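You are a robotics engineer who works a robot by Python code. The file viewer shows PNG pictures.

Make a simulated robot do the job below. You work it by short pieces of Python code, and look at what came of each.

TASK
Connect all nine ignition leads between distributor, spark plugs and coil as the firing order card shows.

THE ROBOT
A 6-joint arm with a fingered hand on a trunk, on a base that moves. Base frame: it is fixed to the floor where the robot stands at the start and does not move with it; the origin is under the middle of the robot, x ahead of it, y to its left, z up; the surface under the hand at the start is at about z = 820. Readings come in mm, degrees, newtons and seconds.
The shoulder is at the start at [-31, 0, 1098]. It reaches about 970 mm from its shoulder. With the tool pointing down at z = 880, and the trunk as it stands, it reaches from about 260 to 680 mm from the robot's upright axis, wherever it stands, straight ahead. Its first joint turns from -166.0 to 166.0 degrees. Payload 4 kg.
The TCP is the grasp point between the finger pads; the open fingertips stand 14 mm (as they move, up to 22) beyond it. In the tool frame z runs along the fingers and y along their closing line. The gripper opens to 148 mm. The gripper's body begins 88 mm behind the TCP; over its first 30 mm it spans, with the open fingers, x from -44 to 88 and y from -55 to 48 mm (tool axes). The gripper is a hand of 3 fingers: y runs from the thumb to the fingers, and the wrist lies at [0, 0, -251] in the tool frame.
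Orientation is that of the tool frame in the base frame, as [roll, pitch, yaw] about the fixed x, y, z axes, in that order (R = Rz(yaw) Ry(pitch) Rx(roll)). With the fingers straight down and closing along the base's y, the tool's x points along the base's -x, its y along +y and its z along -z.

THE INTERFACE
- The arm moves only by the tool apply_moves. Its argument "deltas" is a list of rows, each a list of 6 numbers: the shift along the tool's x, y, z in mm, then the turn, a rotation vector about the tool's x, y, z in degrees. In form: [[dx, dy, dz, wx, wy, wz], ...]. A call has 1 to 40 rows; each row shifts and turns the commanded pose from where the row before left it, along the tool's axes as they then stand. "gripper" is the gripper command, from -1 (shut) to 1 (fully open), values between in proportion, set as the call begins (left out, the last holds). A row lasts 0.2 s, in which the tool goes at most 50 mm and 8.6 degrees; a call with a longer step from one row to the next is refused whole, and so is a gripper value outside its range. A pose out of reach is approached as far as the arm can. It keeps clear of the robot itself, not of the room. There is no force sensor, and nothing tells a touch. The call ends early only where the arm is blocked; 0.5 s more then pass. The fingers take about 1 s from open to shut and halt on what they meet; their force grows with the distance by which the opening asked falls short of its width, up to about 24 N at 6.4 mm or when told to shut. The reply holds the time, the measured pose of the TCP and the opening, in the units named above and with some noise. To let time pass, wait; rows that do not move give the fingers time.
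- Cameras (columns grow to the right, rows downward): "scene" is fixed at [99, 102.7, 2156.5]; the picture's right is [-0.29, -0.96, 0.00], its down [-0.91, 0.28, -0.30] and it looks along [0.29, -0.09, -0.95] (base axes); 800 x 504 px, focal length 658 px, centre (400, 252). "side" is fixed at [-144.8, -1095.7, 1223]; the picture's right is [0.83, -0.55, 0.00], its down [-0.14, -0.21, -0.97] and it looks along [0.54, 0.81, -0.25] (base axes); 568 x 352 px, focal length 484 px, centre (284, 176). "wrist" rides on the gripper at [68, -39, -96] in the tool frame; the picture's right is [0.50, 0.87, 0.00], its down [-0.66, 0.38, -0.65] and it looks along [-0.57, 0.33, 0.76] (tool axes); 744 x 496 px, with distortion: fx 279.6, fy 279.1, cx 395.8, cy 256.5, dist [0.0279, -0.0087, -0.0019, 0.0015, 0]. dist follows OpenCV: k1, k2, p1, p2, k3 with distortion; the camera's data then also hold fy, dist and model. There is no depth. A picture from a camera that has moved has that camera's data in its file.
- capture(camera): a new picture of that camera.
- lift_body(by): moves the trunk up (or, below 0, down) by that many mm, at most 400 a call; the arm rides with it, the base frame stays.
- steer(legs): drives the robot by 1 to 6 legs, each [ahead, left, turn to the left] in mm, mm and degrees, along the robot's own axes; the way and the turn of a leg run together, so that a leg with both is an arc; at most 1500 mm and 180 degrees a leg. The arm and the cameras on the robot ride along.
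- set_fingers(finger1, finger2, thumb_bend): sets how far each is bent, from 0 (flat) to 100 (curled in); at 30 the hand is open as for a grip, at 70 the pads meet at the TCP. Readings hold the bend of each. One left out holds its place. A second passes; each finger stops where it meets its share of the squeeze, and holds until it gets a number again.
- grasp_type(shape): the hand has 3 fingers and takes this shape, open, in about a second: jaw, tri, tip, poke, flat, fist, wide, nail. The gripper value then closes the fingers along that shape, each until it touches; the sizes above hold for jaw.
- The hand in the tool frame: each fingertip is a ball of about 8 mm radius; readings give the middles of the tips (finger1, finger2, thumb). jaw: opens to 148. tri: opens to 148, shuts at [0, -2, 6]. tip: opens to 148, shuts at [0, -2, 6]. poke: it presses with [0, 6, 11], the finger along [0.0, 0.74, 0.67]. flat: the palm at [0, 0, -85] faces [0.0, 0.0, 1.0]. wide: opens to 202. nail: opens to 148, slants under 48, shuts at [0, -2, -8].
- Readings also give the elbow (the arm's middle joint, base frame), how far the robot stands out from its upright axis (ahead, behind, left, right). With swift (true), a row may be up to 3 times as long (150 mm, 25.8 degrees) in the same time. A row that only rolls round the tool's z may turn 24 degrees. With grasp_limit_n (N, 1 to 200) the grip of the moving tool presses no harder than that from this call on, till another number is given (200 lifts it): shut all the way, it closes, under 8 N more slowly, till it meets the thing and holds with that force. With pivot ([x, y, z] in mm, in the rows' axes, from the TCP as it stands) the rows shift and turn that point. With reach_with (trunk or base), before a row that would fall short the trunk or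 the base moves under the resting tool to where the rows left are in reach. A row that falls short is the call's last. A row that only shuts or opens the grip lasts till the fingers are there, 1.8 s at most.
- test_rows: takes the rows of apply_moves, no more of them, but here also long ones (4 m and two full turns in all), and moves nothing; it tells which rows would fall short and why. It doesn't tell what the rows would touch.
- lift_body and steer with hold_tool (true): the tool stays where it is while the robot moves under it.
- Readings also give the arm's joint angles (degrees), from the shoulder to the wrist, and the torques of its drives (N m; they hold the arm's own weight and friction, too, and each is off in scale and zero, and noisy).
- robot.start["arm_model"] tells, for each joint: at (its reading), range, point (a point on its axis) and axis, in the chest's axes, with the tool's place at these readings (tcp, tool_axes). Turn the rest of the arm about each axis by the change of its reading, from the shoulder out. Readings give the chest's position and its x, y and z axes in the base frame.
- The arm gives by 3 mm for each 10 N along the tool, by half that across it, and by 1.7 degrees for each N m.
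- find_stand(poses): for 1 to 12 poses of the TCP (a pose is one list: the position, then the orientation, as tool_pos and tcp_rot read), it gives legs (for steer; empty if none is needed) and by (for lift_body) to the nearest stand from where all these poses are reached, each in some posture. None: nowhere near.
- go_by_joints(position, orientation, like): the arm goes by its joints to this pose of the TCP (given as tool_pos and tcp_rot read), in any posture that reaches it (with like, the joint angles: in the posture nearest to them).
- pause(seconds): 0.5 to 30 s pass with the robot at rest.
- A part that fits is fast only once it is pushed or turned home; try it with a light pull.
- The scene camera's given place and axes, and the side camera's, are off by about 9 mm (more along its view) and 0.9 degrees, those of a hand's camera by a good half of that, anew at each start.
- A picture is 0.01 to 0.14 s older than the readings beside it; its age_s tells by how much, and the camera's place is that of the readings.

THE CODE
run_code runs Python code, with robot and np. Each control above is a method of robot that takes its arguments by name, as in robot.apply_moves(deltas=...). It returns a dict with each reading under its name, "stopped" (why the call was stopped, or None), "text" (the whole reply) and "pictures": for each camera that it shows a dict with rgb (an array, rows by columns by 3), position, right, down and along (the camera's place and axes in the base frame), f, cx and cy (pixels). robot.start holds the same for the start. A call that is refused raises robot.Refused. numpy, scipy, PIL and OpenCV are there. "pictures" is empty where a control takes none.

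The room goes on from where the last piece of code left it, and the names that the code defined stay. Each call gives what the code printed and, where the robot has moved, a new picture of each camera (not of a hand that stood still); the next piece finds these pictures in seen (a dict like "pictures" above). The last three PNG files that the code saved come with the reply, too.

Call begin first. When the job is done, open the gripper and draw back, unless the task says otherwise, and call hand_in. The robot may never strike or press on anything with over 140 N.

Request:
begin()

```text
The code runs in /workdir/runs/start0.
time: 0.0
tool_pos: [344.7, 14.5, 1122.8]
tcp_rot: [-180.0, -0.1, 179.9]
finger_gap: 147.9
shape: jaw
bend: [30.0, 30.0, 30.0]
fingertips: [[71.4, 40.9, 5.9], [-71.5, 40.2, 6.2], [-0.5, -82.7, 5.6]]
joint angles: [-2.3, -8.1, 0.0, 112.0, -0.4, 67.3, -87.5]
joint torques: [0.11, -7.49, -0.22, -4.85, 0.12, 0.01, -0.07]
elbow: [12.8, -0.8, 1471.6]
trunk travel left (down, up): [-250.0, 67.0]
robot x, y, heading: [-0.1, -3.9, 0.2]
stands out: [428.0, 293.0, 350.0, 260.0]
chest position: [-60.5, -0.8, 1104.0]
chest axes: [[0.988, 0.0, -0.1542], [0.0, 1.0, 0.0], [0.1542, 0.0, 0.988]]
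at 0 s; pictures: scene, wrist, side
```

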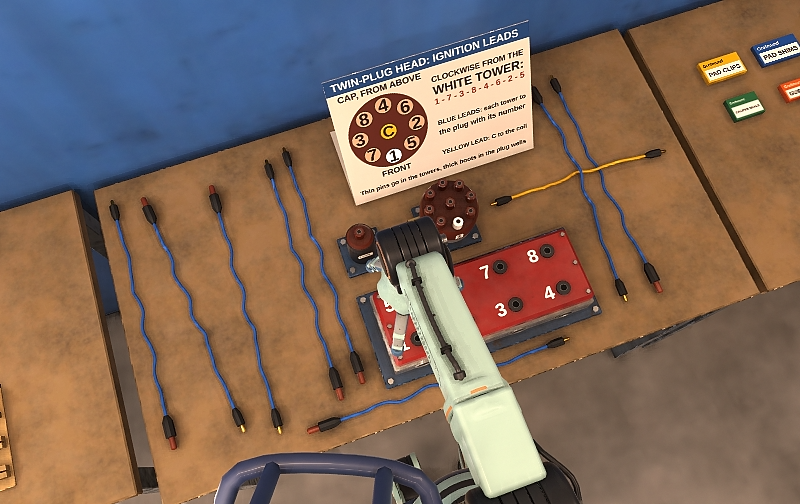

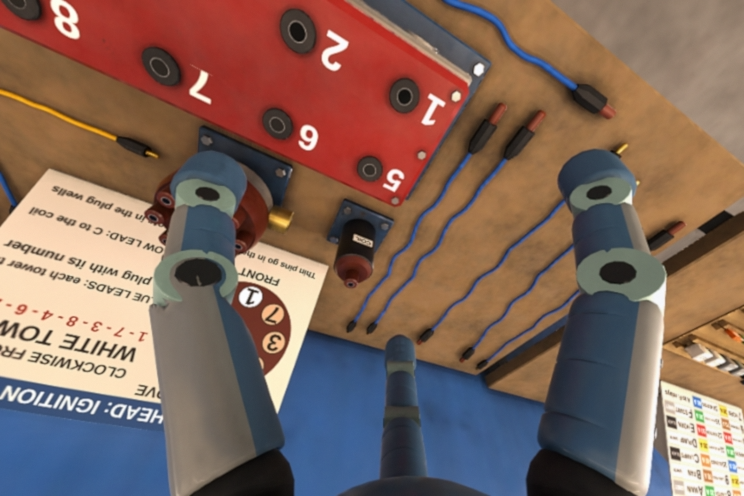

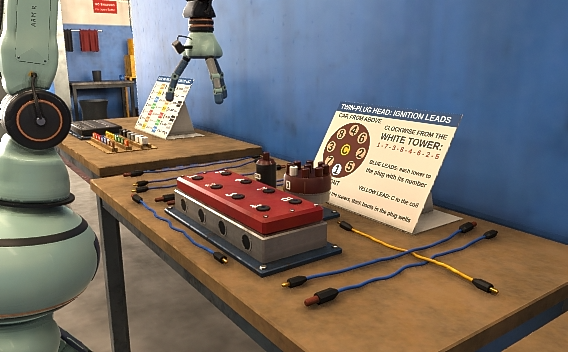

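```python
import cv2, json, time
from PIL import Image
s=robot.start
print({k:v for k,v in s.items() if k not in('pictures','text')})
for k,p in s['pictures'].items():
    print(k,{a:b for a,b in p.items() if a!='rgb'})
def crop(p,x0,y0,x1,y1,sc,name):
    im=Image.fromarray(p['rgb'] if isinstance(p,dict) else p).crop((x0,y0,x1,y1)).resize((int((x1-x0)*sc),int((y1-y0)*sc)),Image.BICUBIC)
    im.save(name)
crop(s['pictures']['scene'],300,0,700,400,3,'a.png')
crop(s['pictures']['scene'],80,130,420,470,3.5,'b.png')
crop(s['pictures']['side'],120,90,520,330,3.5,'c.png')
```

```text
{'stopped': None, 'time': 0.0, 'tool_pos': [344.7, 14.5, 1122.8], 'tcp_rot': [-180.0, -0.1, 179.9], 'finger_gap': 147.9, 'shape': 'jaw', 'bend': [30.0, 30.0, 30.0], 'fingertips': [[71.4, 40.9, 5.9], [-71.5, 40.2, 6.2], [-0.5, -82.7, 5.6]], 'joint angles': [-2.3, -8.1, 0.0, 112.0, -0.4, 67.3, -87.5], 'joint torques': [0.11, -7.49, -0.22, -4.85, 0.12, 0.01, -0.07], 'elbow': [12.8, -0.8, 1471.6], 'trunk travel left (down, up)': [-250.0, 67.0], 'robot x, y, heading': [-0.1, -3.9, 0.2], 'stands out': [428.0, 293.0, 350.0, 260.0], 'chest position': [-60.5, -0.8, 1104.0], 'chest axes': [[0.988, 0.0, -0.1542], [0.0, 1.0, 0.0], [0.1542, 0.0, 0.988]], 'arm_model': {'at': [-2.34, -8.13, 0.0, 111.97, -0.39, 67.29, -87.54], 'range': [[-164.0, 164.0], [-84.0, 118.0], [0.0, 0.0], [2.0, 147.0], [-164.0, 164.0], [-115.0, 115.0], [-172.0, 172.0]], 'point': [[30.0, 0.0, -167.5], [30.0, 0.0, 0.0], [14.1, -0.6, 111.2], [14.7, -0.6, 376.0], [131.1, 4.1, 386.5], [359.1, 13.4, 330.3], [369.9, 13.4, 261.1]], 'axis': [[0.0, 0.0, -1.0], [-0.0408, 0.9992, 0.0], [0.0, 0.0, 0.0], [-0.0408, 0.9992, 0.0], [0.9702, 0.0396, -0.2392], [-0.0424, 0.9991, -0.0066], [0.1543, 0.0, -0.988]], 'slides': [False, False, False, False, False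, False, False], 'tcp': [397.8, 13.4, 82.6], 'tool_axes': [[-0.988, 0.0, -0.1543], [0.0, 1.0, 0.0], [0.1543, 0.0, -0.988]]}}
scene {'position': array([  99. ,  102.7, 2156.5]), 'right': array([-0.2913, -0.9566,  0.    ]), 'down': array([-0.9113,  0.2775, -0.3041]), 'along': array([ 0.291 , -0.0886, -0.9526]), 'f': 658.5, 'cx': 400.0, 'cy': 252.0, 'age_s': 0.025}
wrist {'position': array([ 277.5,  -26.2, 1218.3]), 'right': array([-0.5   ,  0.866 ,  0.0016]), 'down': array([0.6565, 0.3779, 0.6529]), 'along': array([ 0.5648,  0.3275, -0.7575]), 'f': 279.6, 'cx': 395.8, 'cy': 256.5, 'fy': 279.1, 'dist': array([ 0.0279, -0.0087, -0.0019,  0.0015,  0.    ]), 'model': 'radial', 'age_s': 0.053}
side {'position': array([ -144.8, -1095.7,  1223. ]), 'right': array([ 0.8323, -0.5543,  0.    ]), 'down': array([-0.1382, -0.2075, -0.9684]), 'along': array([ 0.5368,  0.806 , -0.2493]), 'f': 483.6, 'cx': 284.0, 'cy': 176.0, 'age_s': 0.054}
at 0 s; pictures: a.png, b.png, c.png
```

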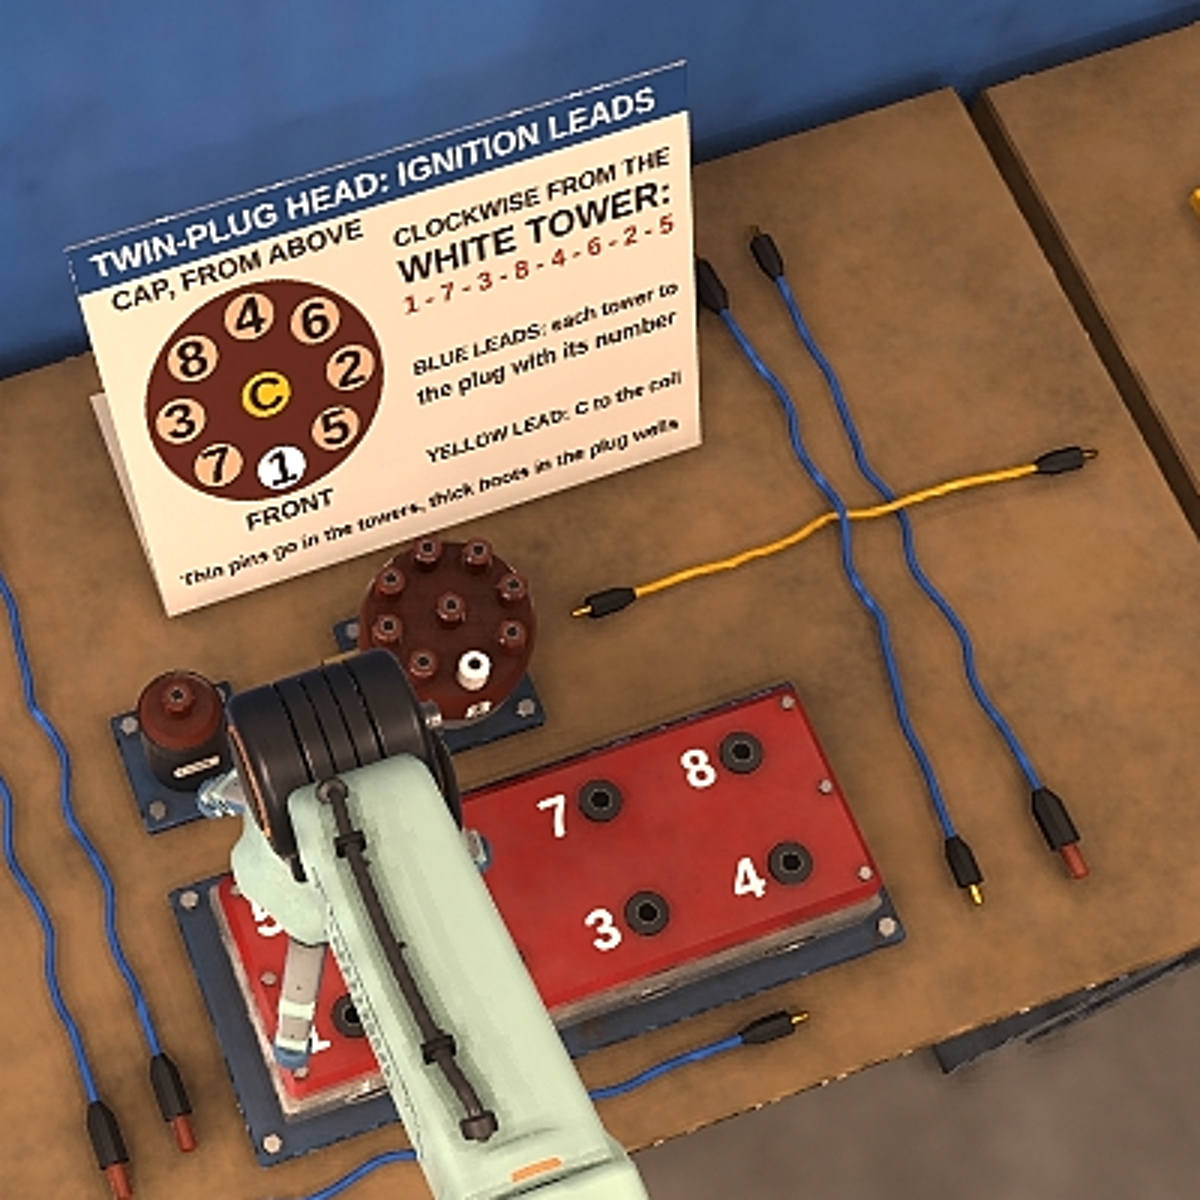

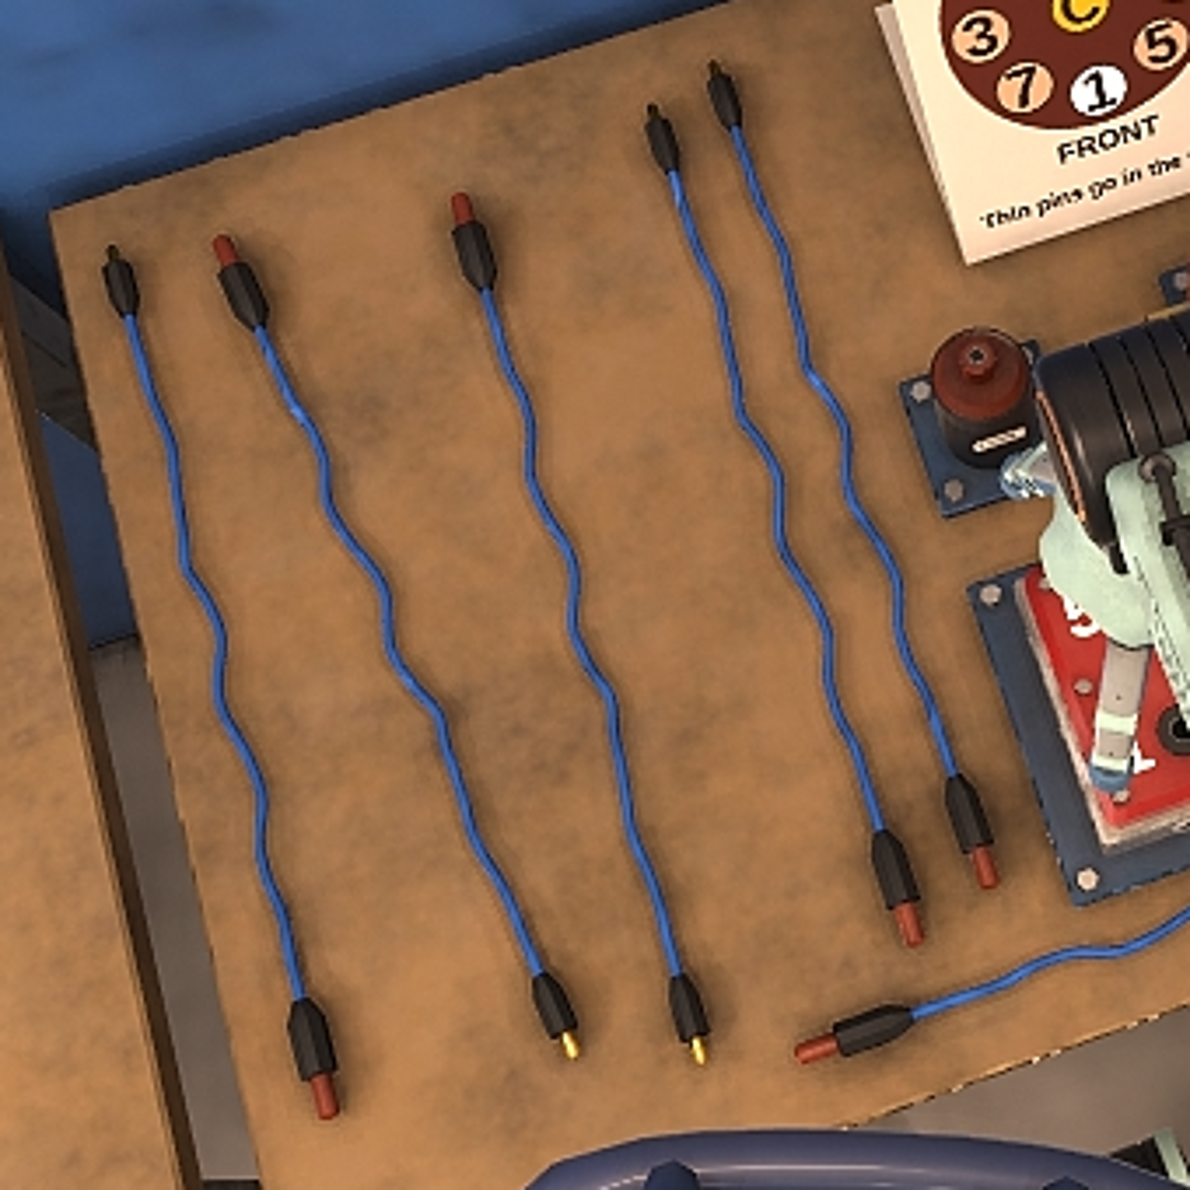

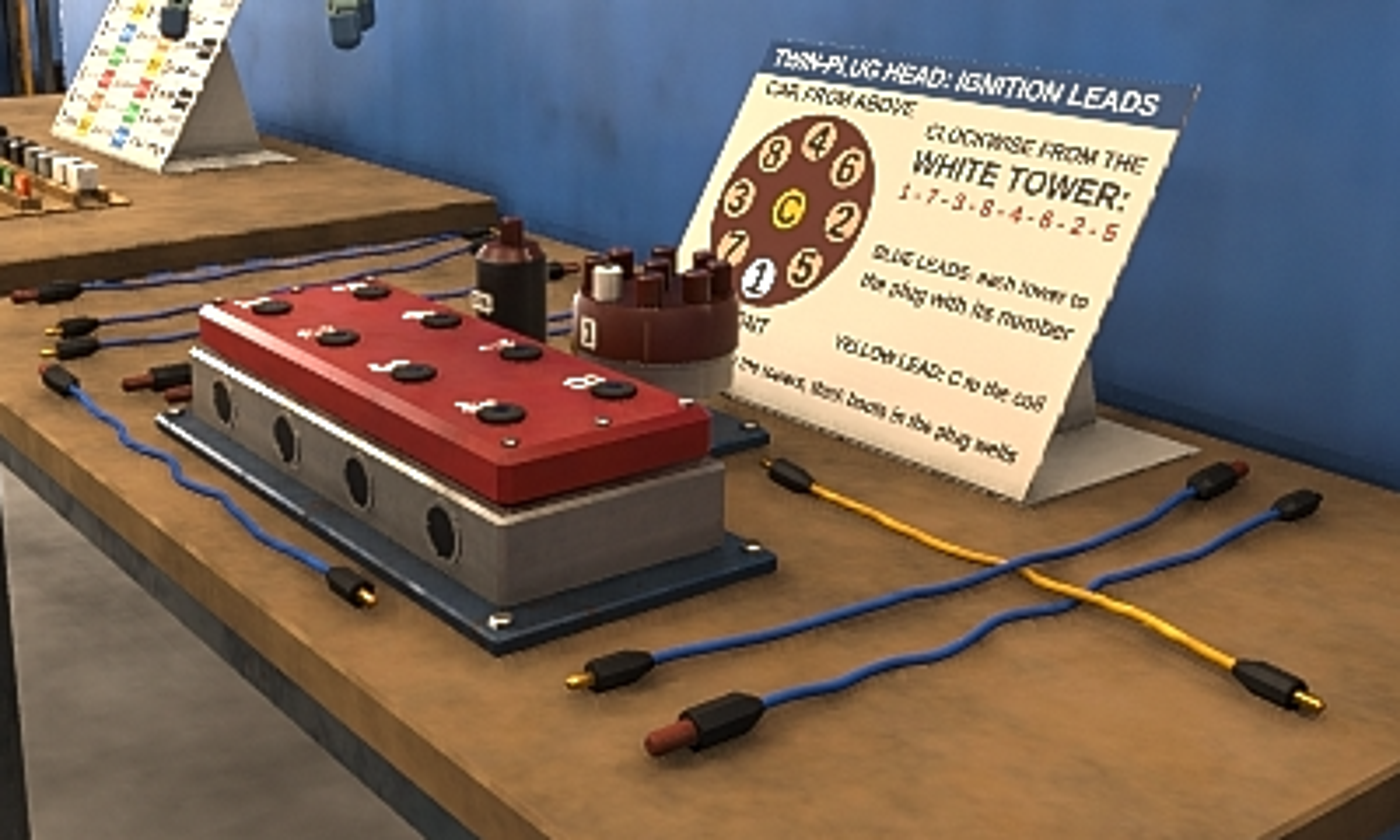

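```python
from scipy.spatial.transform import Rotation as Rot, Slerp
from scipy.optimize import least_squares
from PIL import ImageDraw
np.set_printoptions(precision=2,suppress=True,linewidth=160)
def Rof(rpy): return Rot.from_euler('xyz',rpy,degrees=True).as_matrix()
def rpyof(R): return Rot.from_matrix(R).as_euler('xyz',degrees=True)
def rv(v): return Rot.from_rotvec(np.radians(v)).as_matrix()
def unit(v): v=np.array(v,float); return v/np.linalg.norm(v)
def camR(p): return np.array([p['right'],p['down'],p['along']]).T
def KD(p): return np.array([[p['f'],0,p['cx']],[0,p.get('fy',p['f']),p['cy']],[0,0,1.]]), np.array(p.get('dist',np.zeros(5)),float)
def ray(p,uv):
    K,D=KD(p)
    n=cv2.undistortPointsIter(np.array([[uv]],float),K,D,None,None,(3,50,1e-9))[0,0]
    return np.array(p['position'],float), unit(camR(p)@np.array([n[0],n[1],1]))
def onz(p,uv,z):
    o,d=ray(p,uv); return o+d*(z-o[2])/d[2]
def proj(p,X):
    K,D=KD(p); X=np.atleast_2d(np.array(X,float))
    c=(X-p['position'])@camR(p)
    return cv2.projectPoints(c,np.zeros(3),np.zeros(3),K,D)[0][:,0]
def tri(obs):
    A=np.zeros((3,3));b=np.zeros(3)
    for p,uv in obs:
        o,d=ray(p,uv);M=np.eye(3)-np.outer(d,d);A+=M;b+=M@o
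    X=np.linalg.solve(A,b)
    return X,[np.round(proj(p,X)[0]-uv,1) for p,uv in obs]
sc=s['pictures']['scene'];sd=s['pictures']['side'];wr=s['pictures']['wrist']
A=lambda u,v:(300+u/3,v/3); C=lambda u,v:(120+u/3.5,90+v/3.5); B=lambda u,v:(80+u/3.5,130+v/3.5)
for n,a,c in [('w4',(790,862),(501,412)),('w8',(740,752),(614,388)),('w3',(647,912),(413,371)),('w7',(600,800),(521,351)),('t1',(474,663),(607,268)),('coil',(177,694),(511,219)),('cardTR',(686,61),(1200,86)),('cardTL',(65,250),(772,39)),('cardBR',(702,443),(1027,503)),('boot',(1078,876),(648,745)),('pin',(978,902),(568,683)),('ypin',(1098,453),(1324,708))]:
    print(n,*tri([(sc,A(*a)),(sd,C(*c))]))
for n,pts in dict(L1=[(112,247),(130,315),(298,998),(328,1118)],L2=[(222,237),(260,328),(540,975),(573,1057)],L3=[(460,194),(485,290),(678,978),(700,1063)],L4=[(653,104),(673,172),(882,830),(914,945)],L5=[(713,61),(734,128),(955,775),(990,886)],L6=[(796,1053),(912,1016)]).items():
    print(n,[onz(sc,B(*q),829).round(0) for q in pts])
for q in [(95,190),(620,30),(760,292),(160,495)]: print(onz(sc,q,820))
```

```text
w4 [ 324.64 -299.76  916.85] [array([ 0.6, -4.7]), array([-4.3,  1.4])]
w8 [ 405.06 -296.68  915.84] [array([ 1. , -4.9]), array([-4.4,  1.6])]
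w3 [ 321.04 -199.53  916.89] [array([ 0.5, -5. ]), array([-4.3,  1.3])]
w7 [ 401.22 -196.8   915.73] [array([ 0.8, -5.1]), array([-4.2,  1.4])]
t1 [ 506.24 -142.64  945.92] [array([ 1.1, -5.2]), array([-3.9,  1.5])]
coil [544.04  49.11 943.7 ] [array([ 1. , -5.7]), array([-3.7,  1.3])]
cardTR [ 818.69 -384.08 1074.5 ] [array([ 2.7, -5.4]), array([-4.1,  2.7])]
cardTL [ 803.8    39.26 1072.31] [array([ 1.8, -6.2]), array([-3.5,  1.8])]
cardBR [ 667.32 -390.98  814.71] [array([ 1.8, -5. ]), array([-4.7,  2.2])]
boot [ 272.34 -517.75  822.97] [array([ 0.6, -3.9]), array([-4.7,  1.7])]
pin [ 275.89 -444.1   822.25] [array([ 0.5, -4.1]), array([-4.6,  1.5])]
ypin [ 568.71 -669.19  820.1 ] [array([ 2. , -4.1]), array([-5.3,  2.4])]
L1 [array([799., 543., 829.]), array([751., 540., 829.]), array([317., 518., 829.]), array([249., 514., 829.])]
L2 [array([785., 477., 829.]), array([719., 465., 829.]), array([290., 385., 829.]), array([241., 377., 829.])]
L3 [array([771., 329., 829.]), array([703., 328., 829.]), array([266., 311., 829.]), array([218., 311., 829.])]
L4 [array([796., 199., 829.]), array([747., 198., 829.]), array([312., 180., 829.]), array([245., 180., 829.])]
L5 [array([814., 156., 829.]), array([765., 154., 829.]), array([331., 132., 829.]), array([264., 130., 829.])]
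L6 [array([207., 258., 829.]), array([208., 191., 829.])]
[839.2  577.64 820.  ]
[ 886.53 -686.15  820.  ]
[ 204.14 -715.81  820.  ]
[175.41 557.63 820.  ]
at 0 s; pictures: none, as the robot has not moved
```

```python
last=dict(s)
def upd(r):
    global last
    last=r
    if r.get('stopped'): print('STOPPED',r['stopped'])
    return r
def grip(g,n=1,**k): return upd(robot.apply_moves(deltas=[[0]*6]*n,gripper=float(g),**k))
def tips(): return np.array(last['fingertips'])
ims={}
for sh in ['jaw','tri','tip','nail']:
    upd(robot.grasp_type(shape=sh))
    print(sh)
    for g in [0,-0.4,-0.6,-0.75,-0.9,-1]:
        r=grip(g,2)
        print(g,r['finger_gap'],r['bend'],r['fingertips'],r['time'],list(r['pictures'].keys()))
        if g==-0.75: ims[sh]=(robot.capture(camera='wrist')['pictures']['wrist'],robot.capture(camera='side')['pictures']['side'])
print(r['text'])
W=np.vstack([np.hstack([ims[k][0]['rgb'] for k in kk]) for kk in (['jaw','tri'],['tip','nail'])]);Image.fromarray(W).save('a.png')
W=np.hstack([ims[k][1]['rgb'][0:120,150:250] for k in ims]);crop(W,0,0,400,120,4,'b.png')
```

```text
jaw
0 72.4 [50.0, 50.0, 51.0] [[38.7, 22.2, 5.5], [-38.9, 21.9, 6.4], [-0.4, -45.5, 6.3]] 3.5 []
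-0.4 44.9 [58.0, 58.0, 58.0] [[25.9, 15.0, 5.8], [-26.1, 15.4, 6.6], [0.3, -29.8, 5.8]] 4.8 []
-0.6 29.0 [63.0, 63.0, 62.0] [[18.6, 10.3, 5.5], [-18.6, 11.5, 5.6], [0.3, -22.3, 6.0]] 6.2 []
-0.75 17.4 [67.0, 67.0, 65.0] [[12.5, 6.5, 4.9], [-13.1, 7.3, 5.3], [-0.4, -16.2, 6.5]] 7.2 []
-0.9 6.6 [71.0, 71.0, 68.0] [[7.4, 4.3, 4.1], [-7.2, 4.4, 4.4], [-0.6, -8.6, 5.2]] 8.6 []
-1 0.0 [71.0, 71.0, 70.0] [[5.2, 4.2, 5.9], [-5.3, 3.9, 5.6], [-0.6, -4.7, 5.9]] 9.6 []
tri
0 73.3 [50.0, 50.0, 50.0] [[37.1, 21.5, 6.1], [-38.3, 21.8, 6.6], [0.1, -44.5, 6.3]] 12.9 []
-0.4 44.0 [59.0, 59.0, 58.0] [[24.9, 14.1, 6.2], [-25.0, 14.0, 6.9], [-0.3, -30.5, 5.4]] 14.2 []
-0.6 27.6 [63.0, 63.0, 62.0] [[18.7, 10.8, 5.4], [-19.7, 10.2, 5.8], [-0.7, -22.3, 6.2]] 15.4 []
-0.75 17.6 [66.0, 66.0, 65.0] [[12.8, 7.9, 5.6], [-13.3, 8.0, 4.4], [-0.3, -16.2, 5.9]] 16.6 []
-0.9 6.5 [68.0, 68.0, 68.0] [[10.1, 6.2, 6.2], [-10.0, 5.7, 6.5], [0.6, -11.0, 6.2]] 17.6 []
-1 0.2 [71.0, 71.0, 70.0] [[5.0, 3.0, 4.7], [-4.7, 2.7, 5.0], [0.0, -5.6, 5.7]] 18.5 []
tip
0 72.7 [51.0, 51.0, 50.0] [[38.4, 21.5, 5.6], [-37.5, 22.1, 5.5], [0.3, -45.0, 5.3]] 21.7 []
-0.4 43.4 [58.0, 58.0, 58.0] [[25.4, 15.1, 5.7], [-25.7, 14.5, 6.3], [-0.4, -30.1, 6.1]] 23.0 []
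-0.6 27.4 [64.0, 64.0, 62.0] [[18.3, 9.5, 5.3], [-17.8, 10.1, 4.4], [-0.5, -20.2, 5.6]] 24.1 []
-0.75 20.1 [66.0, 66.0, 64.0] [[13.8, 8.8, 5.2], [-14.2, 8.3, 4.9], [-0.1, -16.7, 5.2]] 25.2 []
-0.9 6.1 [69.0, 69.0, 68.0] [[9.0, 5.8, 6.2], [-8.0, 5.4, 6.1], [-0.5, -10.5, 5.7]] 26.5 []
-1 0.0 [71.0, 71.0, 70.0] [[5.1, 2.2, 5.7], [-4.8, 3.4, 5.2], [0.0, -5.9, 6.4]] 27.6 []
nail
0 71.8 [51.0, 51.0, 50.0] [[36.7, 20.6, 5.9], [-36.5, 21.5, 6.1], [-0.2, -45.2, 6.1]] 30.6 []
-0.4 46.7 [62.0, 62.0, 50.0] [[26.3, 15.0, -7.6], [-26.4, 14.8, -8.3], [0.4, -30.4, -8.7]] 31.8 []
-0.6 26.9 [68.0, 68.0, 55.0] [[19.0, 10.7, -7.6], [-19.1, 10.6, -8.1], [0.1, -22.8, -7.8]] 33.1 []
-0.75 16.4 [73.0, 73.0, 58.0] [[12.6, 6.9, -10.0], [-11.7, 7.2, -9.5], [0.3, -16.0, -8.5]] 34.2 []
-0.9 6.9 [74.0, 73.0, 62.0] [[9.0, 5.1, -8.6], [-9.1, 4.8, -9.6], [-0.2, -11.2, -7.3]] 35.2 []
-1 0.0 [75.0, 75.0, 85.0] [[5.8, 3.6, -9.5], [-5.2, 4.1, -8.6], [0.0, -5.9, -8.9]] 36.2 []
time: 36.2
tool_pos: [344.7, 14.5, 1122.8]
tcp_rot: [-180.0, -0.1, 179.9]
finger_gap: 0.0
shape: nail
bend: [75.0, 75.0, 85.0]
fingertips: [[5.8, 3.6, -9.5], [-5.2, 4.1, -8.6], [0.0, -5.9, -8.9]]
joint angles: [-2.3, -8.1, 0.0, 112.0, -0.4, 67.3, -87.5]
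joint torques: [0.1, -7.45, -0.27, -4.89, 0.09, 0.0, -0.03]
elbow: [12.8, -0.8, 1471.6]
joints allow a turn about the tool's z of: [260.0, -80.0]
trunk travel left (down, up): [-250.0, 67.0]
robot x, y, heading: [-0.1, -3.9, 0.2]
stands out: [403.0, 293.0, 350.0, 260.0]
chest position: [-60.5, -0.8, 1104.0]
chest axes: [[0.988, 0.0, -0.1542], [0.0, 1.0, 0.0], [0.1542, 0.0, 0.988]]
at 36 s; pictures: scene, wrist, side, a.png, b.png
```

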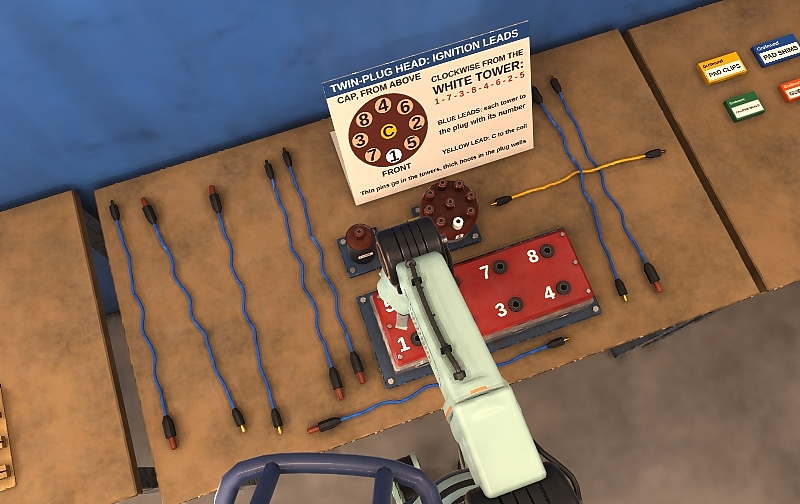

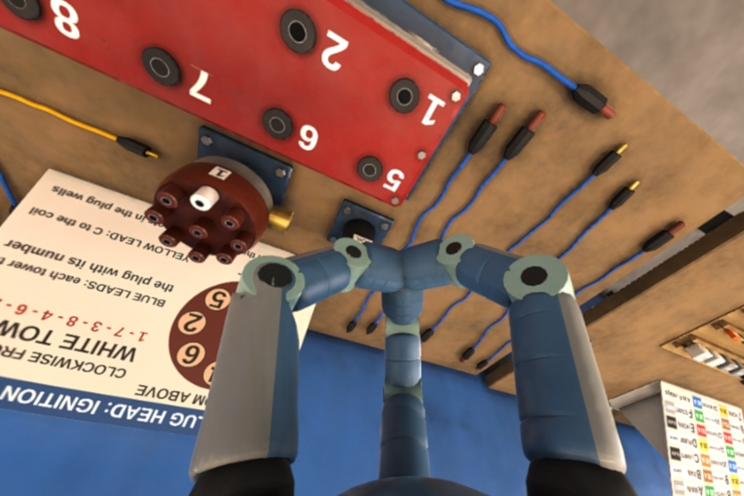

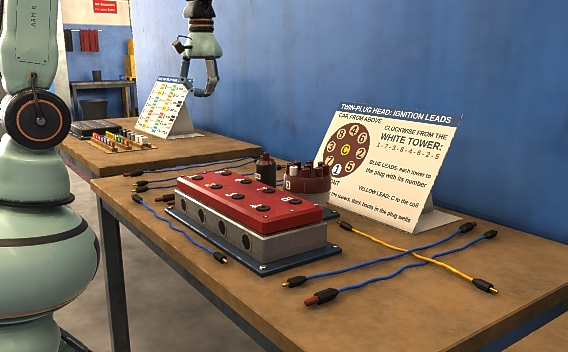

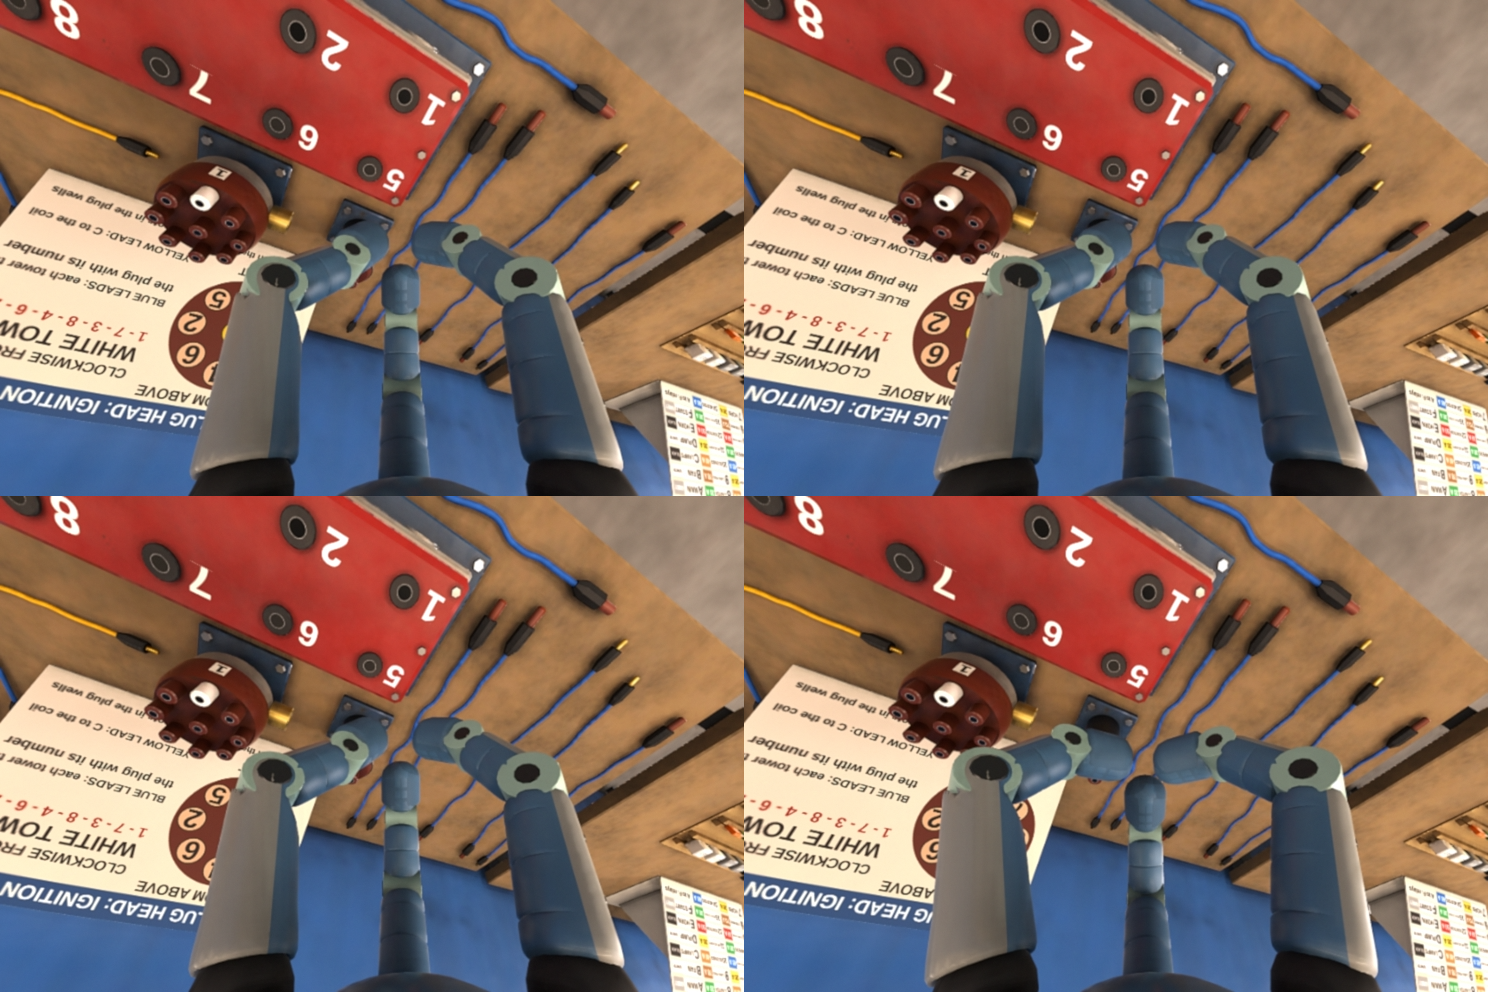

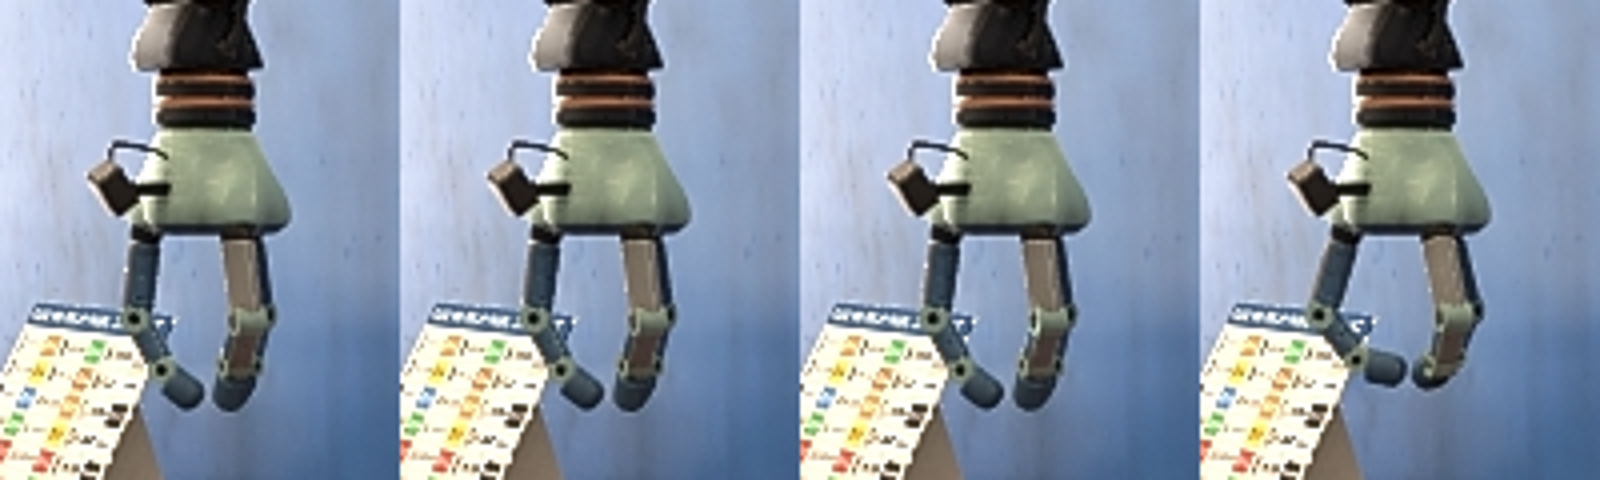

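```python
def P(): return np.array(last['tool_pos'],float)
def RR(): return Rof(last['tcp_rot'])
cmdP=P();cmdR=RR()
def sync():
    global cmdP,cmdR
    cmdP=P();cmdR=RR()
def mkrows(p0,R0,way,step=40,ang=7):
    rows=[];p=p0.copy();R=R0.copy()
    for p1,R1 in way:
        p1=np.array(p1,float); R1=R if R1 is None else R1
        w=Rot.from_matrix(R.T@R1).as_rotvec()
        n=max(1,int(np.ceil(max(np.linalg.norm(p1-p)/step,np.degrees(np.linalg.norm(w))/ang)-1e-6)))
        d=(p1-p)/n
        for i in range(n):
            rows.append([float(x) for x in list(R.T@d)+list(np.degrees(w/n))]); p=p+d; R=R@Rot.from_rotvec(w/n).as_matrix()
    return rows,p,R
def path(way,step=40,ang=7,verbose=True,**k):
    global cmdP,cmdR
    rows,p,R=mkrows(cmdP,cmdR,way,step,ang)
    for i in range(0,len(rows),40):
        r=upd(robot.apply_moves(deltas=rows[i:i+40],**k))
        if r['stopped']:
            sync(); print(r['text']); return False
    cmdP,cmdR=p,R
    e=P()-p; ea=np.degrees(Rot.from_matrix(RR()@R.T).as_rotvec())
    if verbose: print('at',P(),'err',e,ea,'q',last['joint angles'])
    if np.linalg.norm(e)>8 or np.linalg.norm(ea)>4: print('FAR OFF',r['text']); sync(); return False
    return True
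def go(p,R=None,**k): return path([(p,R)],**k)
def rel(d,R=None,**k): return go(cmdP+np.array(d,float),R,**k)
def test(way):
    rows,p,R=mkrows(cmdP,cmdR,way,400,60)
    return robot.test_rows(deltas=rows)['text']
Rdown=np.diag([-1.,1,-1])
def Rz(a): return rv([0,0,a])
shots=[]
def snap(cam='wrist'):
    r=robot.capture(camera=cam); p=r['pictures'][cam]
    p=dict(p);p['tp']=np.array(r['tool_pos'],float);p['tR']=Rof(r['tcp_rot']);p['tips']=np.array(r['fingertips']);p['q']=r['joint angles']
    if cam=='wrist': shots.append(p)
    return p
upd(robot.grasp_type(shape='jaw'))
go([345,-100,1080],Rdown); snap()
print(last['text'])
go([420,-120,1040],Rz(-30)@Rdown); snap()
go([330,-200,1050],Rz(-30)@Rdown); snap()
go([420,-100,1040],Rz(-90)@Rdown); snap()
W=np.vstack([np.hstack([shots[k]['rgb'] for k in kk]) for kk in ([0,1],[2,3])]);Image.fromarray(W).save('a.png')
for p in shots: print(p['tR'].T@(p['position']-p['tp']), (p['tR'].T@camR(p)).round(4).ravel())
```

```text
at [ 346.2 -103.3 1082.2] err [ 1.2 -3.3  2.2] [0.2 0.  0. ] q [17.1, -3.5, 0.0, 114.4, 3.2, 60.8, -108.5]
Traceback (most recent call last):
  File "code4", line 44, in <module>
    go([345,-100,1080],Rdown); snap()
                               ~~~~^^
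  File "code4", line 40, in snap
    p=dict(p);p['tp']=np.array(r['tool_pos'],float);p['tR']=Rof(r['tcp_rot']);p['tips']=np.array(r['fingertips']);p['q']=r['joint angles']
                               ~^^^^^^^^^^^^
KeyError: 'tool_pos'
at 39 s; pictures: scene, wrist, side
```

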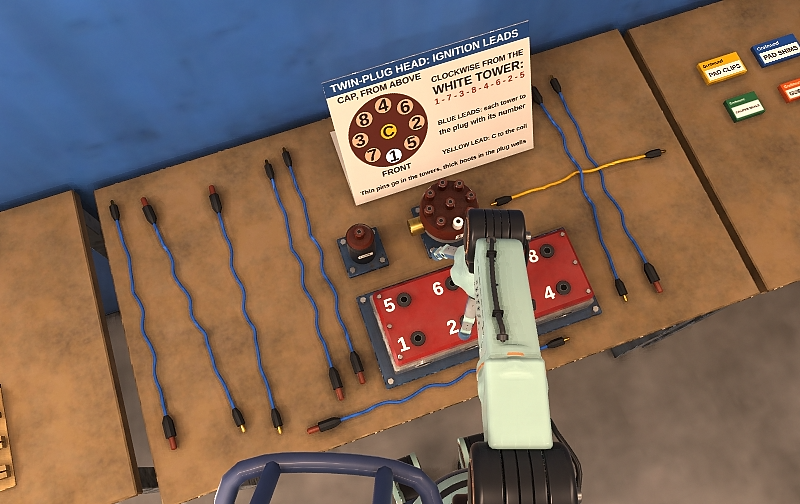

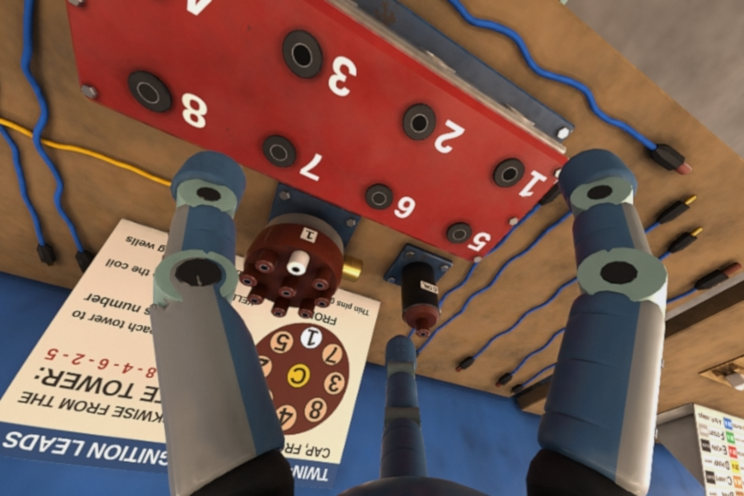

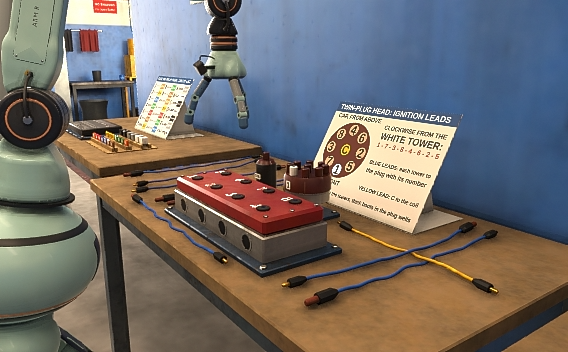

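```python
print(last['text'])
r=robot.capture(camera='wrist'); print({k:v for k,v in r.items() if k!='pictures'})
p=r['pictures']['wrist'];print({a:b for a,b in p.items() if a!='rgb'})
for i in range(3):
    r=upd(robot.pause(seconds=0.5)); print(r['tool_pos'],r['tcp_rot'],r['robot x, y, heading'],r['chest position'])
for i in range(3):
    r=upd(robot.apply_moves(deltas=[[0]*6])); print(r['tool_pos'],r['tcp_rot'],r['robot x, y, heading'],r['chest position'],r['time'])
```

```text
time: 38.6
tool_pos: [346.2, -103.3, 1082.2]
tcp_rot: [179.8, 0.0, -180.0]
finger_gap: 147.5
shape: jaw
bend: [30.0, 30.0, 30.0]
fingertips: [[70.5, 41.2, 6.0], [-69.8, 41.2, 5.5], [0.0, -82.0, 6.3]]
joint angles: [17.1, -3.5, 0.0, 114.4, 3.2, 60.8, -108.5]
joint torques: [0.28, -8.57, -0.2, -4.5, 0.04, -0.07, -0.06]
elbow: [42.6, -2.6, 1470.0]
joints allow a turn about the tool's z of: [280.0, -60.0]
trunk travel left (down, up): [-250.0, 67.0]
robot x, y, heading: [-0.1, -3.9, 0.2]
stands out: [428.0, 293.0, 350.0, 260.0]
chest position: [-60.4, -0.8, 1104.0]
chest axes: [[0.988, 0.0, -0.1542], [0.0, 1.0, 0.0], [0.1542, 0.0, 0.988]]
{'stopped': None, 'text': 'taken', 'taken': ''}
{'position': array([ 277.1, -143.2, 1176. ]), 'right': array([-0.5 ,  0.87,  0.  ]), 'down': array([0.66, 0.38, 0.65]), 'along': array([ 0.57,  0.33, -0.76]), 'f': 279.6, 'cx': 395.8, 'cy': 256.5, 'fy': 279.1, 'dist': array([ 0.03, -0.01, -0.  ,  0.  ,  0.  ]), 'model': 'radial', 'age_s': 0.031}
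[346.0, -102.9, 1082.5] [-180.0, 0.0, -180.0] [-0.1, -3.9, 0.2] [-60.6, -0.8, 1104.0]
[346.0, -102.9, 1082.5] [-180.0, 0.0, -180.0] [-0.1, -3.9, 0.2] [-60.5, -0.8, 1104.0]
[346.0, -102.9, 1082.5] [-180.0, 0.0, -180.0] [-0.1, -3.9, 0.2] [-60.5, -0.8, 1104.0]
[346.0, -102.9, 1082.5] [-180.0, 0.0, -180.0] [-0.1, -3.9, 0.2] [-60.5, -0.8, 1104.0] 40.4
[346.0, -102.9, 1082.5] [-180.0, 0.0, -180.0] [-0.1, -3.9, 0.2] [-60.5, -0.8, 1104.0] 40.7
[346.0, -102.9, 1082.5] [-180.0, 0.0, -180.0] [-0.1, -3.9, 0.2] [-60.5, -0.8, 1104.0] 41.0
at 41 s; pictures: scene, wrist, side
```

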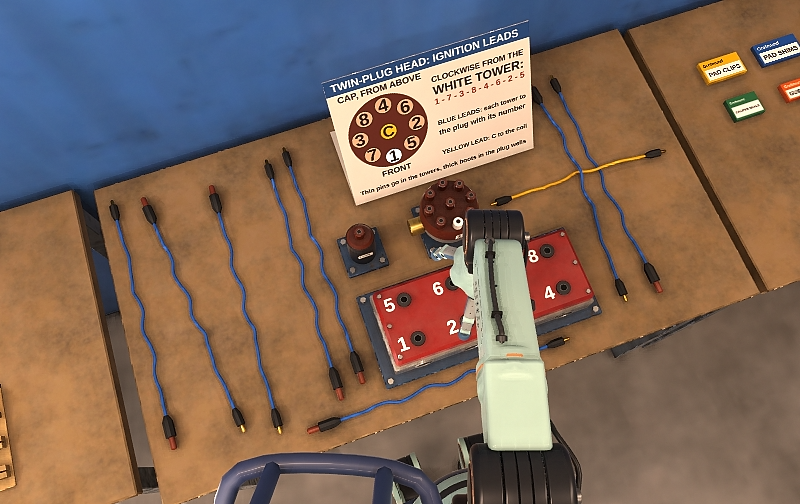

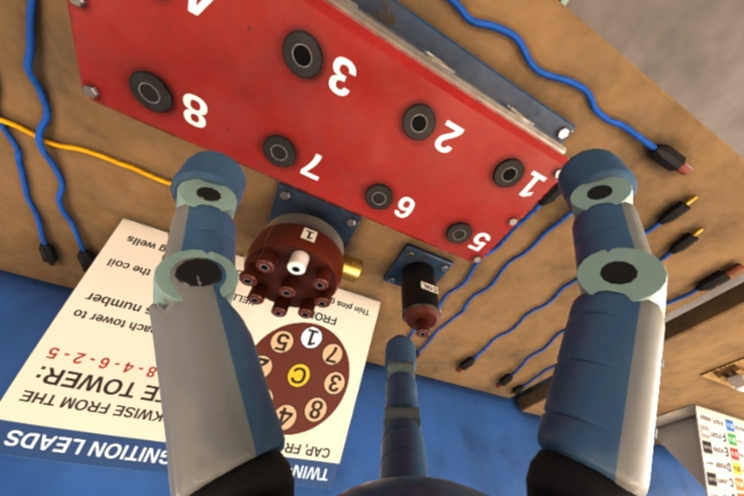

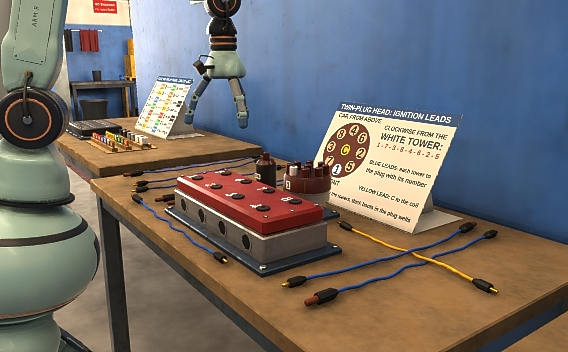

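```python
def snap(cam='wrist',settle=True):
    if settle: upd(robot.pause(seconds=0.5))
    p=dict(robot.capture(camera=cam)['pictures'][cam])
    p['tp']=P();p['tR']=RR();p['tips']=tips();p['q']=last['joint angles']
    if cam=='wrist': shots.append(p)
    return p
sync(); snap()
go([420,-120,1040],Rz(30)@Rdown); snap()
go([330,-200,1050],Rz(30)@Rdown); snap()
go([420,-180,1040],Rz(90)@Rdown); snap()
W=np.vstack([np.hstack([shots[k]['rgb'] for k in kk]) for kk in ([0,1],[2,3])]);Image.fromarray(W).save('a.png')
for p in shots: print(p['tp'],p['tR'].T@(p['position']-p['tp']), list((p['tR'].T@camR(p)).round(4).ravel()))
print(last['text'])
```

```text
at [ 421.3 -115.4 1036.9] err [ 1.3  4.6 -3.1] [-0.  -0.   0.2] q [15.4, 9.7, 0.0, 104.3, 2.7, 57.4, -136.9]
at [ 331.7 -194.  1045.2] err [ 1.7  6.  -4.8] [-0.07 -0.27 -0.  ] q [30.8, 2.4, 0.0, 114.3, 5.7, 55.6, -153.7]
at [ 364.5 -189.7 1043.8] err [-55.5  -9.7   3.8] [ -0.61   0.1  -37.  ] q [27.2, 6.3, 0.0, 109.1, 4.0, 56.8, -172.0]
FAR OFF time: 46.2
tool_pos: [364.5, -189.7, 1043.8]
tcp_rot: [-179.9, -0.6, -127.0]
finger_gap: 147.5
shape: jaw
bend: [30.0, 30.0, 30.0]
fingertips: [[70.5, 41.2, 6.0], [-69.8, 41.2, 5.5], [0.0, -82.0, 6.3]]
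joint angles: [27.2, 6.3, 0.0, 109.1, 4.0, 56.8, -172.0]
joint torques: [1.92, -10.94, -0.12, -4.32, 0.17, -0.12, -0.06]
elbow: [97.6, -35.2, 1451.5]
out of reach, approached as far as the arm can: row 4 (row 4: joint 6 at its end (1 is at the shoulder); short by 4.0 mm and 4.0 degrees)
joints allow a turn about the tool's z of: [340.0, 0.0]
trunk travel left (down, up): [-250.0, 67.0]
robot x, y, heading: [-0.1, -3.9, 0.2]
stands out: [442.0, 293.0, 350.0, 296.0]
chest position: [-60.4, -0.7, 1104.0]
chest axes: [[0.988, 0.0, -0.1542], [0.0, 1.0, -0.0001], [0.1542, 0.0001, 0.988]]
[ 346.  -102.9 1082.5] [ 67.4 -39.6 -93.7] [np.float64(0.5011), np.float64(-0.6548), np.float64(-0.5659), np.float64(0.8654), np.float64(0.3795), np.float64(0.3273), np.float64(0.0004), np.float64(-0.6537), np.float64(0.7568)]
[ 421.  -115.4 1036.7] [ 68.25 -40.04 -95.78] [np.float64(0.5015), np.float64(-0.6557), np.float64(-0.5645), np.float64(0.8652), np.float64(0.3782), np.float64(0.3293), np.float64(-0.0024), np.float64(-0.6536), np.float64(0.7568)]
[ 332.1 -193.9 1045.2] [ 68.44 -39.36 -95.98] [np.float64(0.5003), np.float64(-0.6553), np.float64(-0.5659), np.float64(0.8659), np.float64(0.3784), np.float64(0.3273), np.float64(-0.0003), np.float64(-0.6537), np.float64(0.7567)]
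[ 364.2 -189.9 1043.8] [ 67.86 -38.99 -94.31] [np.float64(0.5003), np.float64(-0.655), np.float64(-0.5665), np.float64(0.866), np.float64(0.3786), np.float64(0.3268), np.float64(0.0004), np.float64(-0.654), np.float64(0.7565)]
time: 46.7
tool_pos: [364.2, -189.9, 1043.8]
tcp_rot: [-179.9, -0.7, -127.2]
finger_gap: 147.5
shape: jaw
bend: [30.0, 30.0, 30.0]
fingertips: [[70.5, 41.2, 6.0], [-69.8, 41.2, 5.5], [0.0, -82.0, 6.3]]
joint angles: [27.2, 6.2, 0.0, 109.2, 4.1, 56.8, -172.0]
joint torques: [1.26, -10.78, -0.22, -4.47, 0.1, -0.06, -0.03]
elbow: [97.6, -35.2, 1451.5]
trunk travel left (down, up): [-250.0, 67.0]
robot x, y, heading: [-0.1, -3.9, 0.2]
stands out: [442.0, 293.0, 350.0, 296.0]
chest position: [-60.5, -0.8, 1104.0]
chest axes: [[0.988, 0.0, -0.1541], [0.0, 1.0, 0.0], [0.1541, 0.0, 0.988]]
at 47 s; pictures: scene, wrist, side, a.png
```

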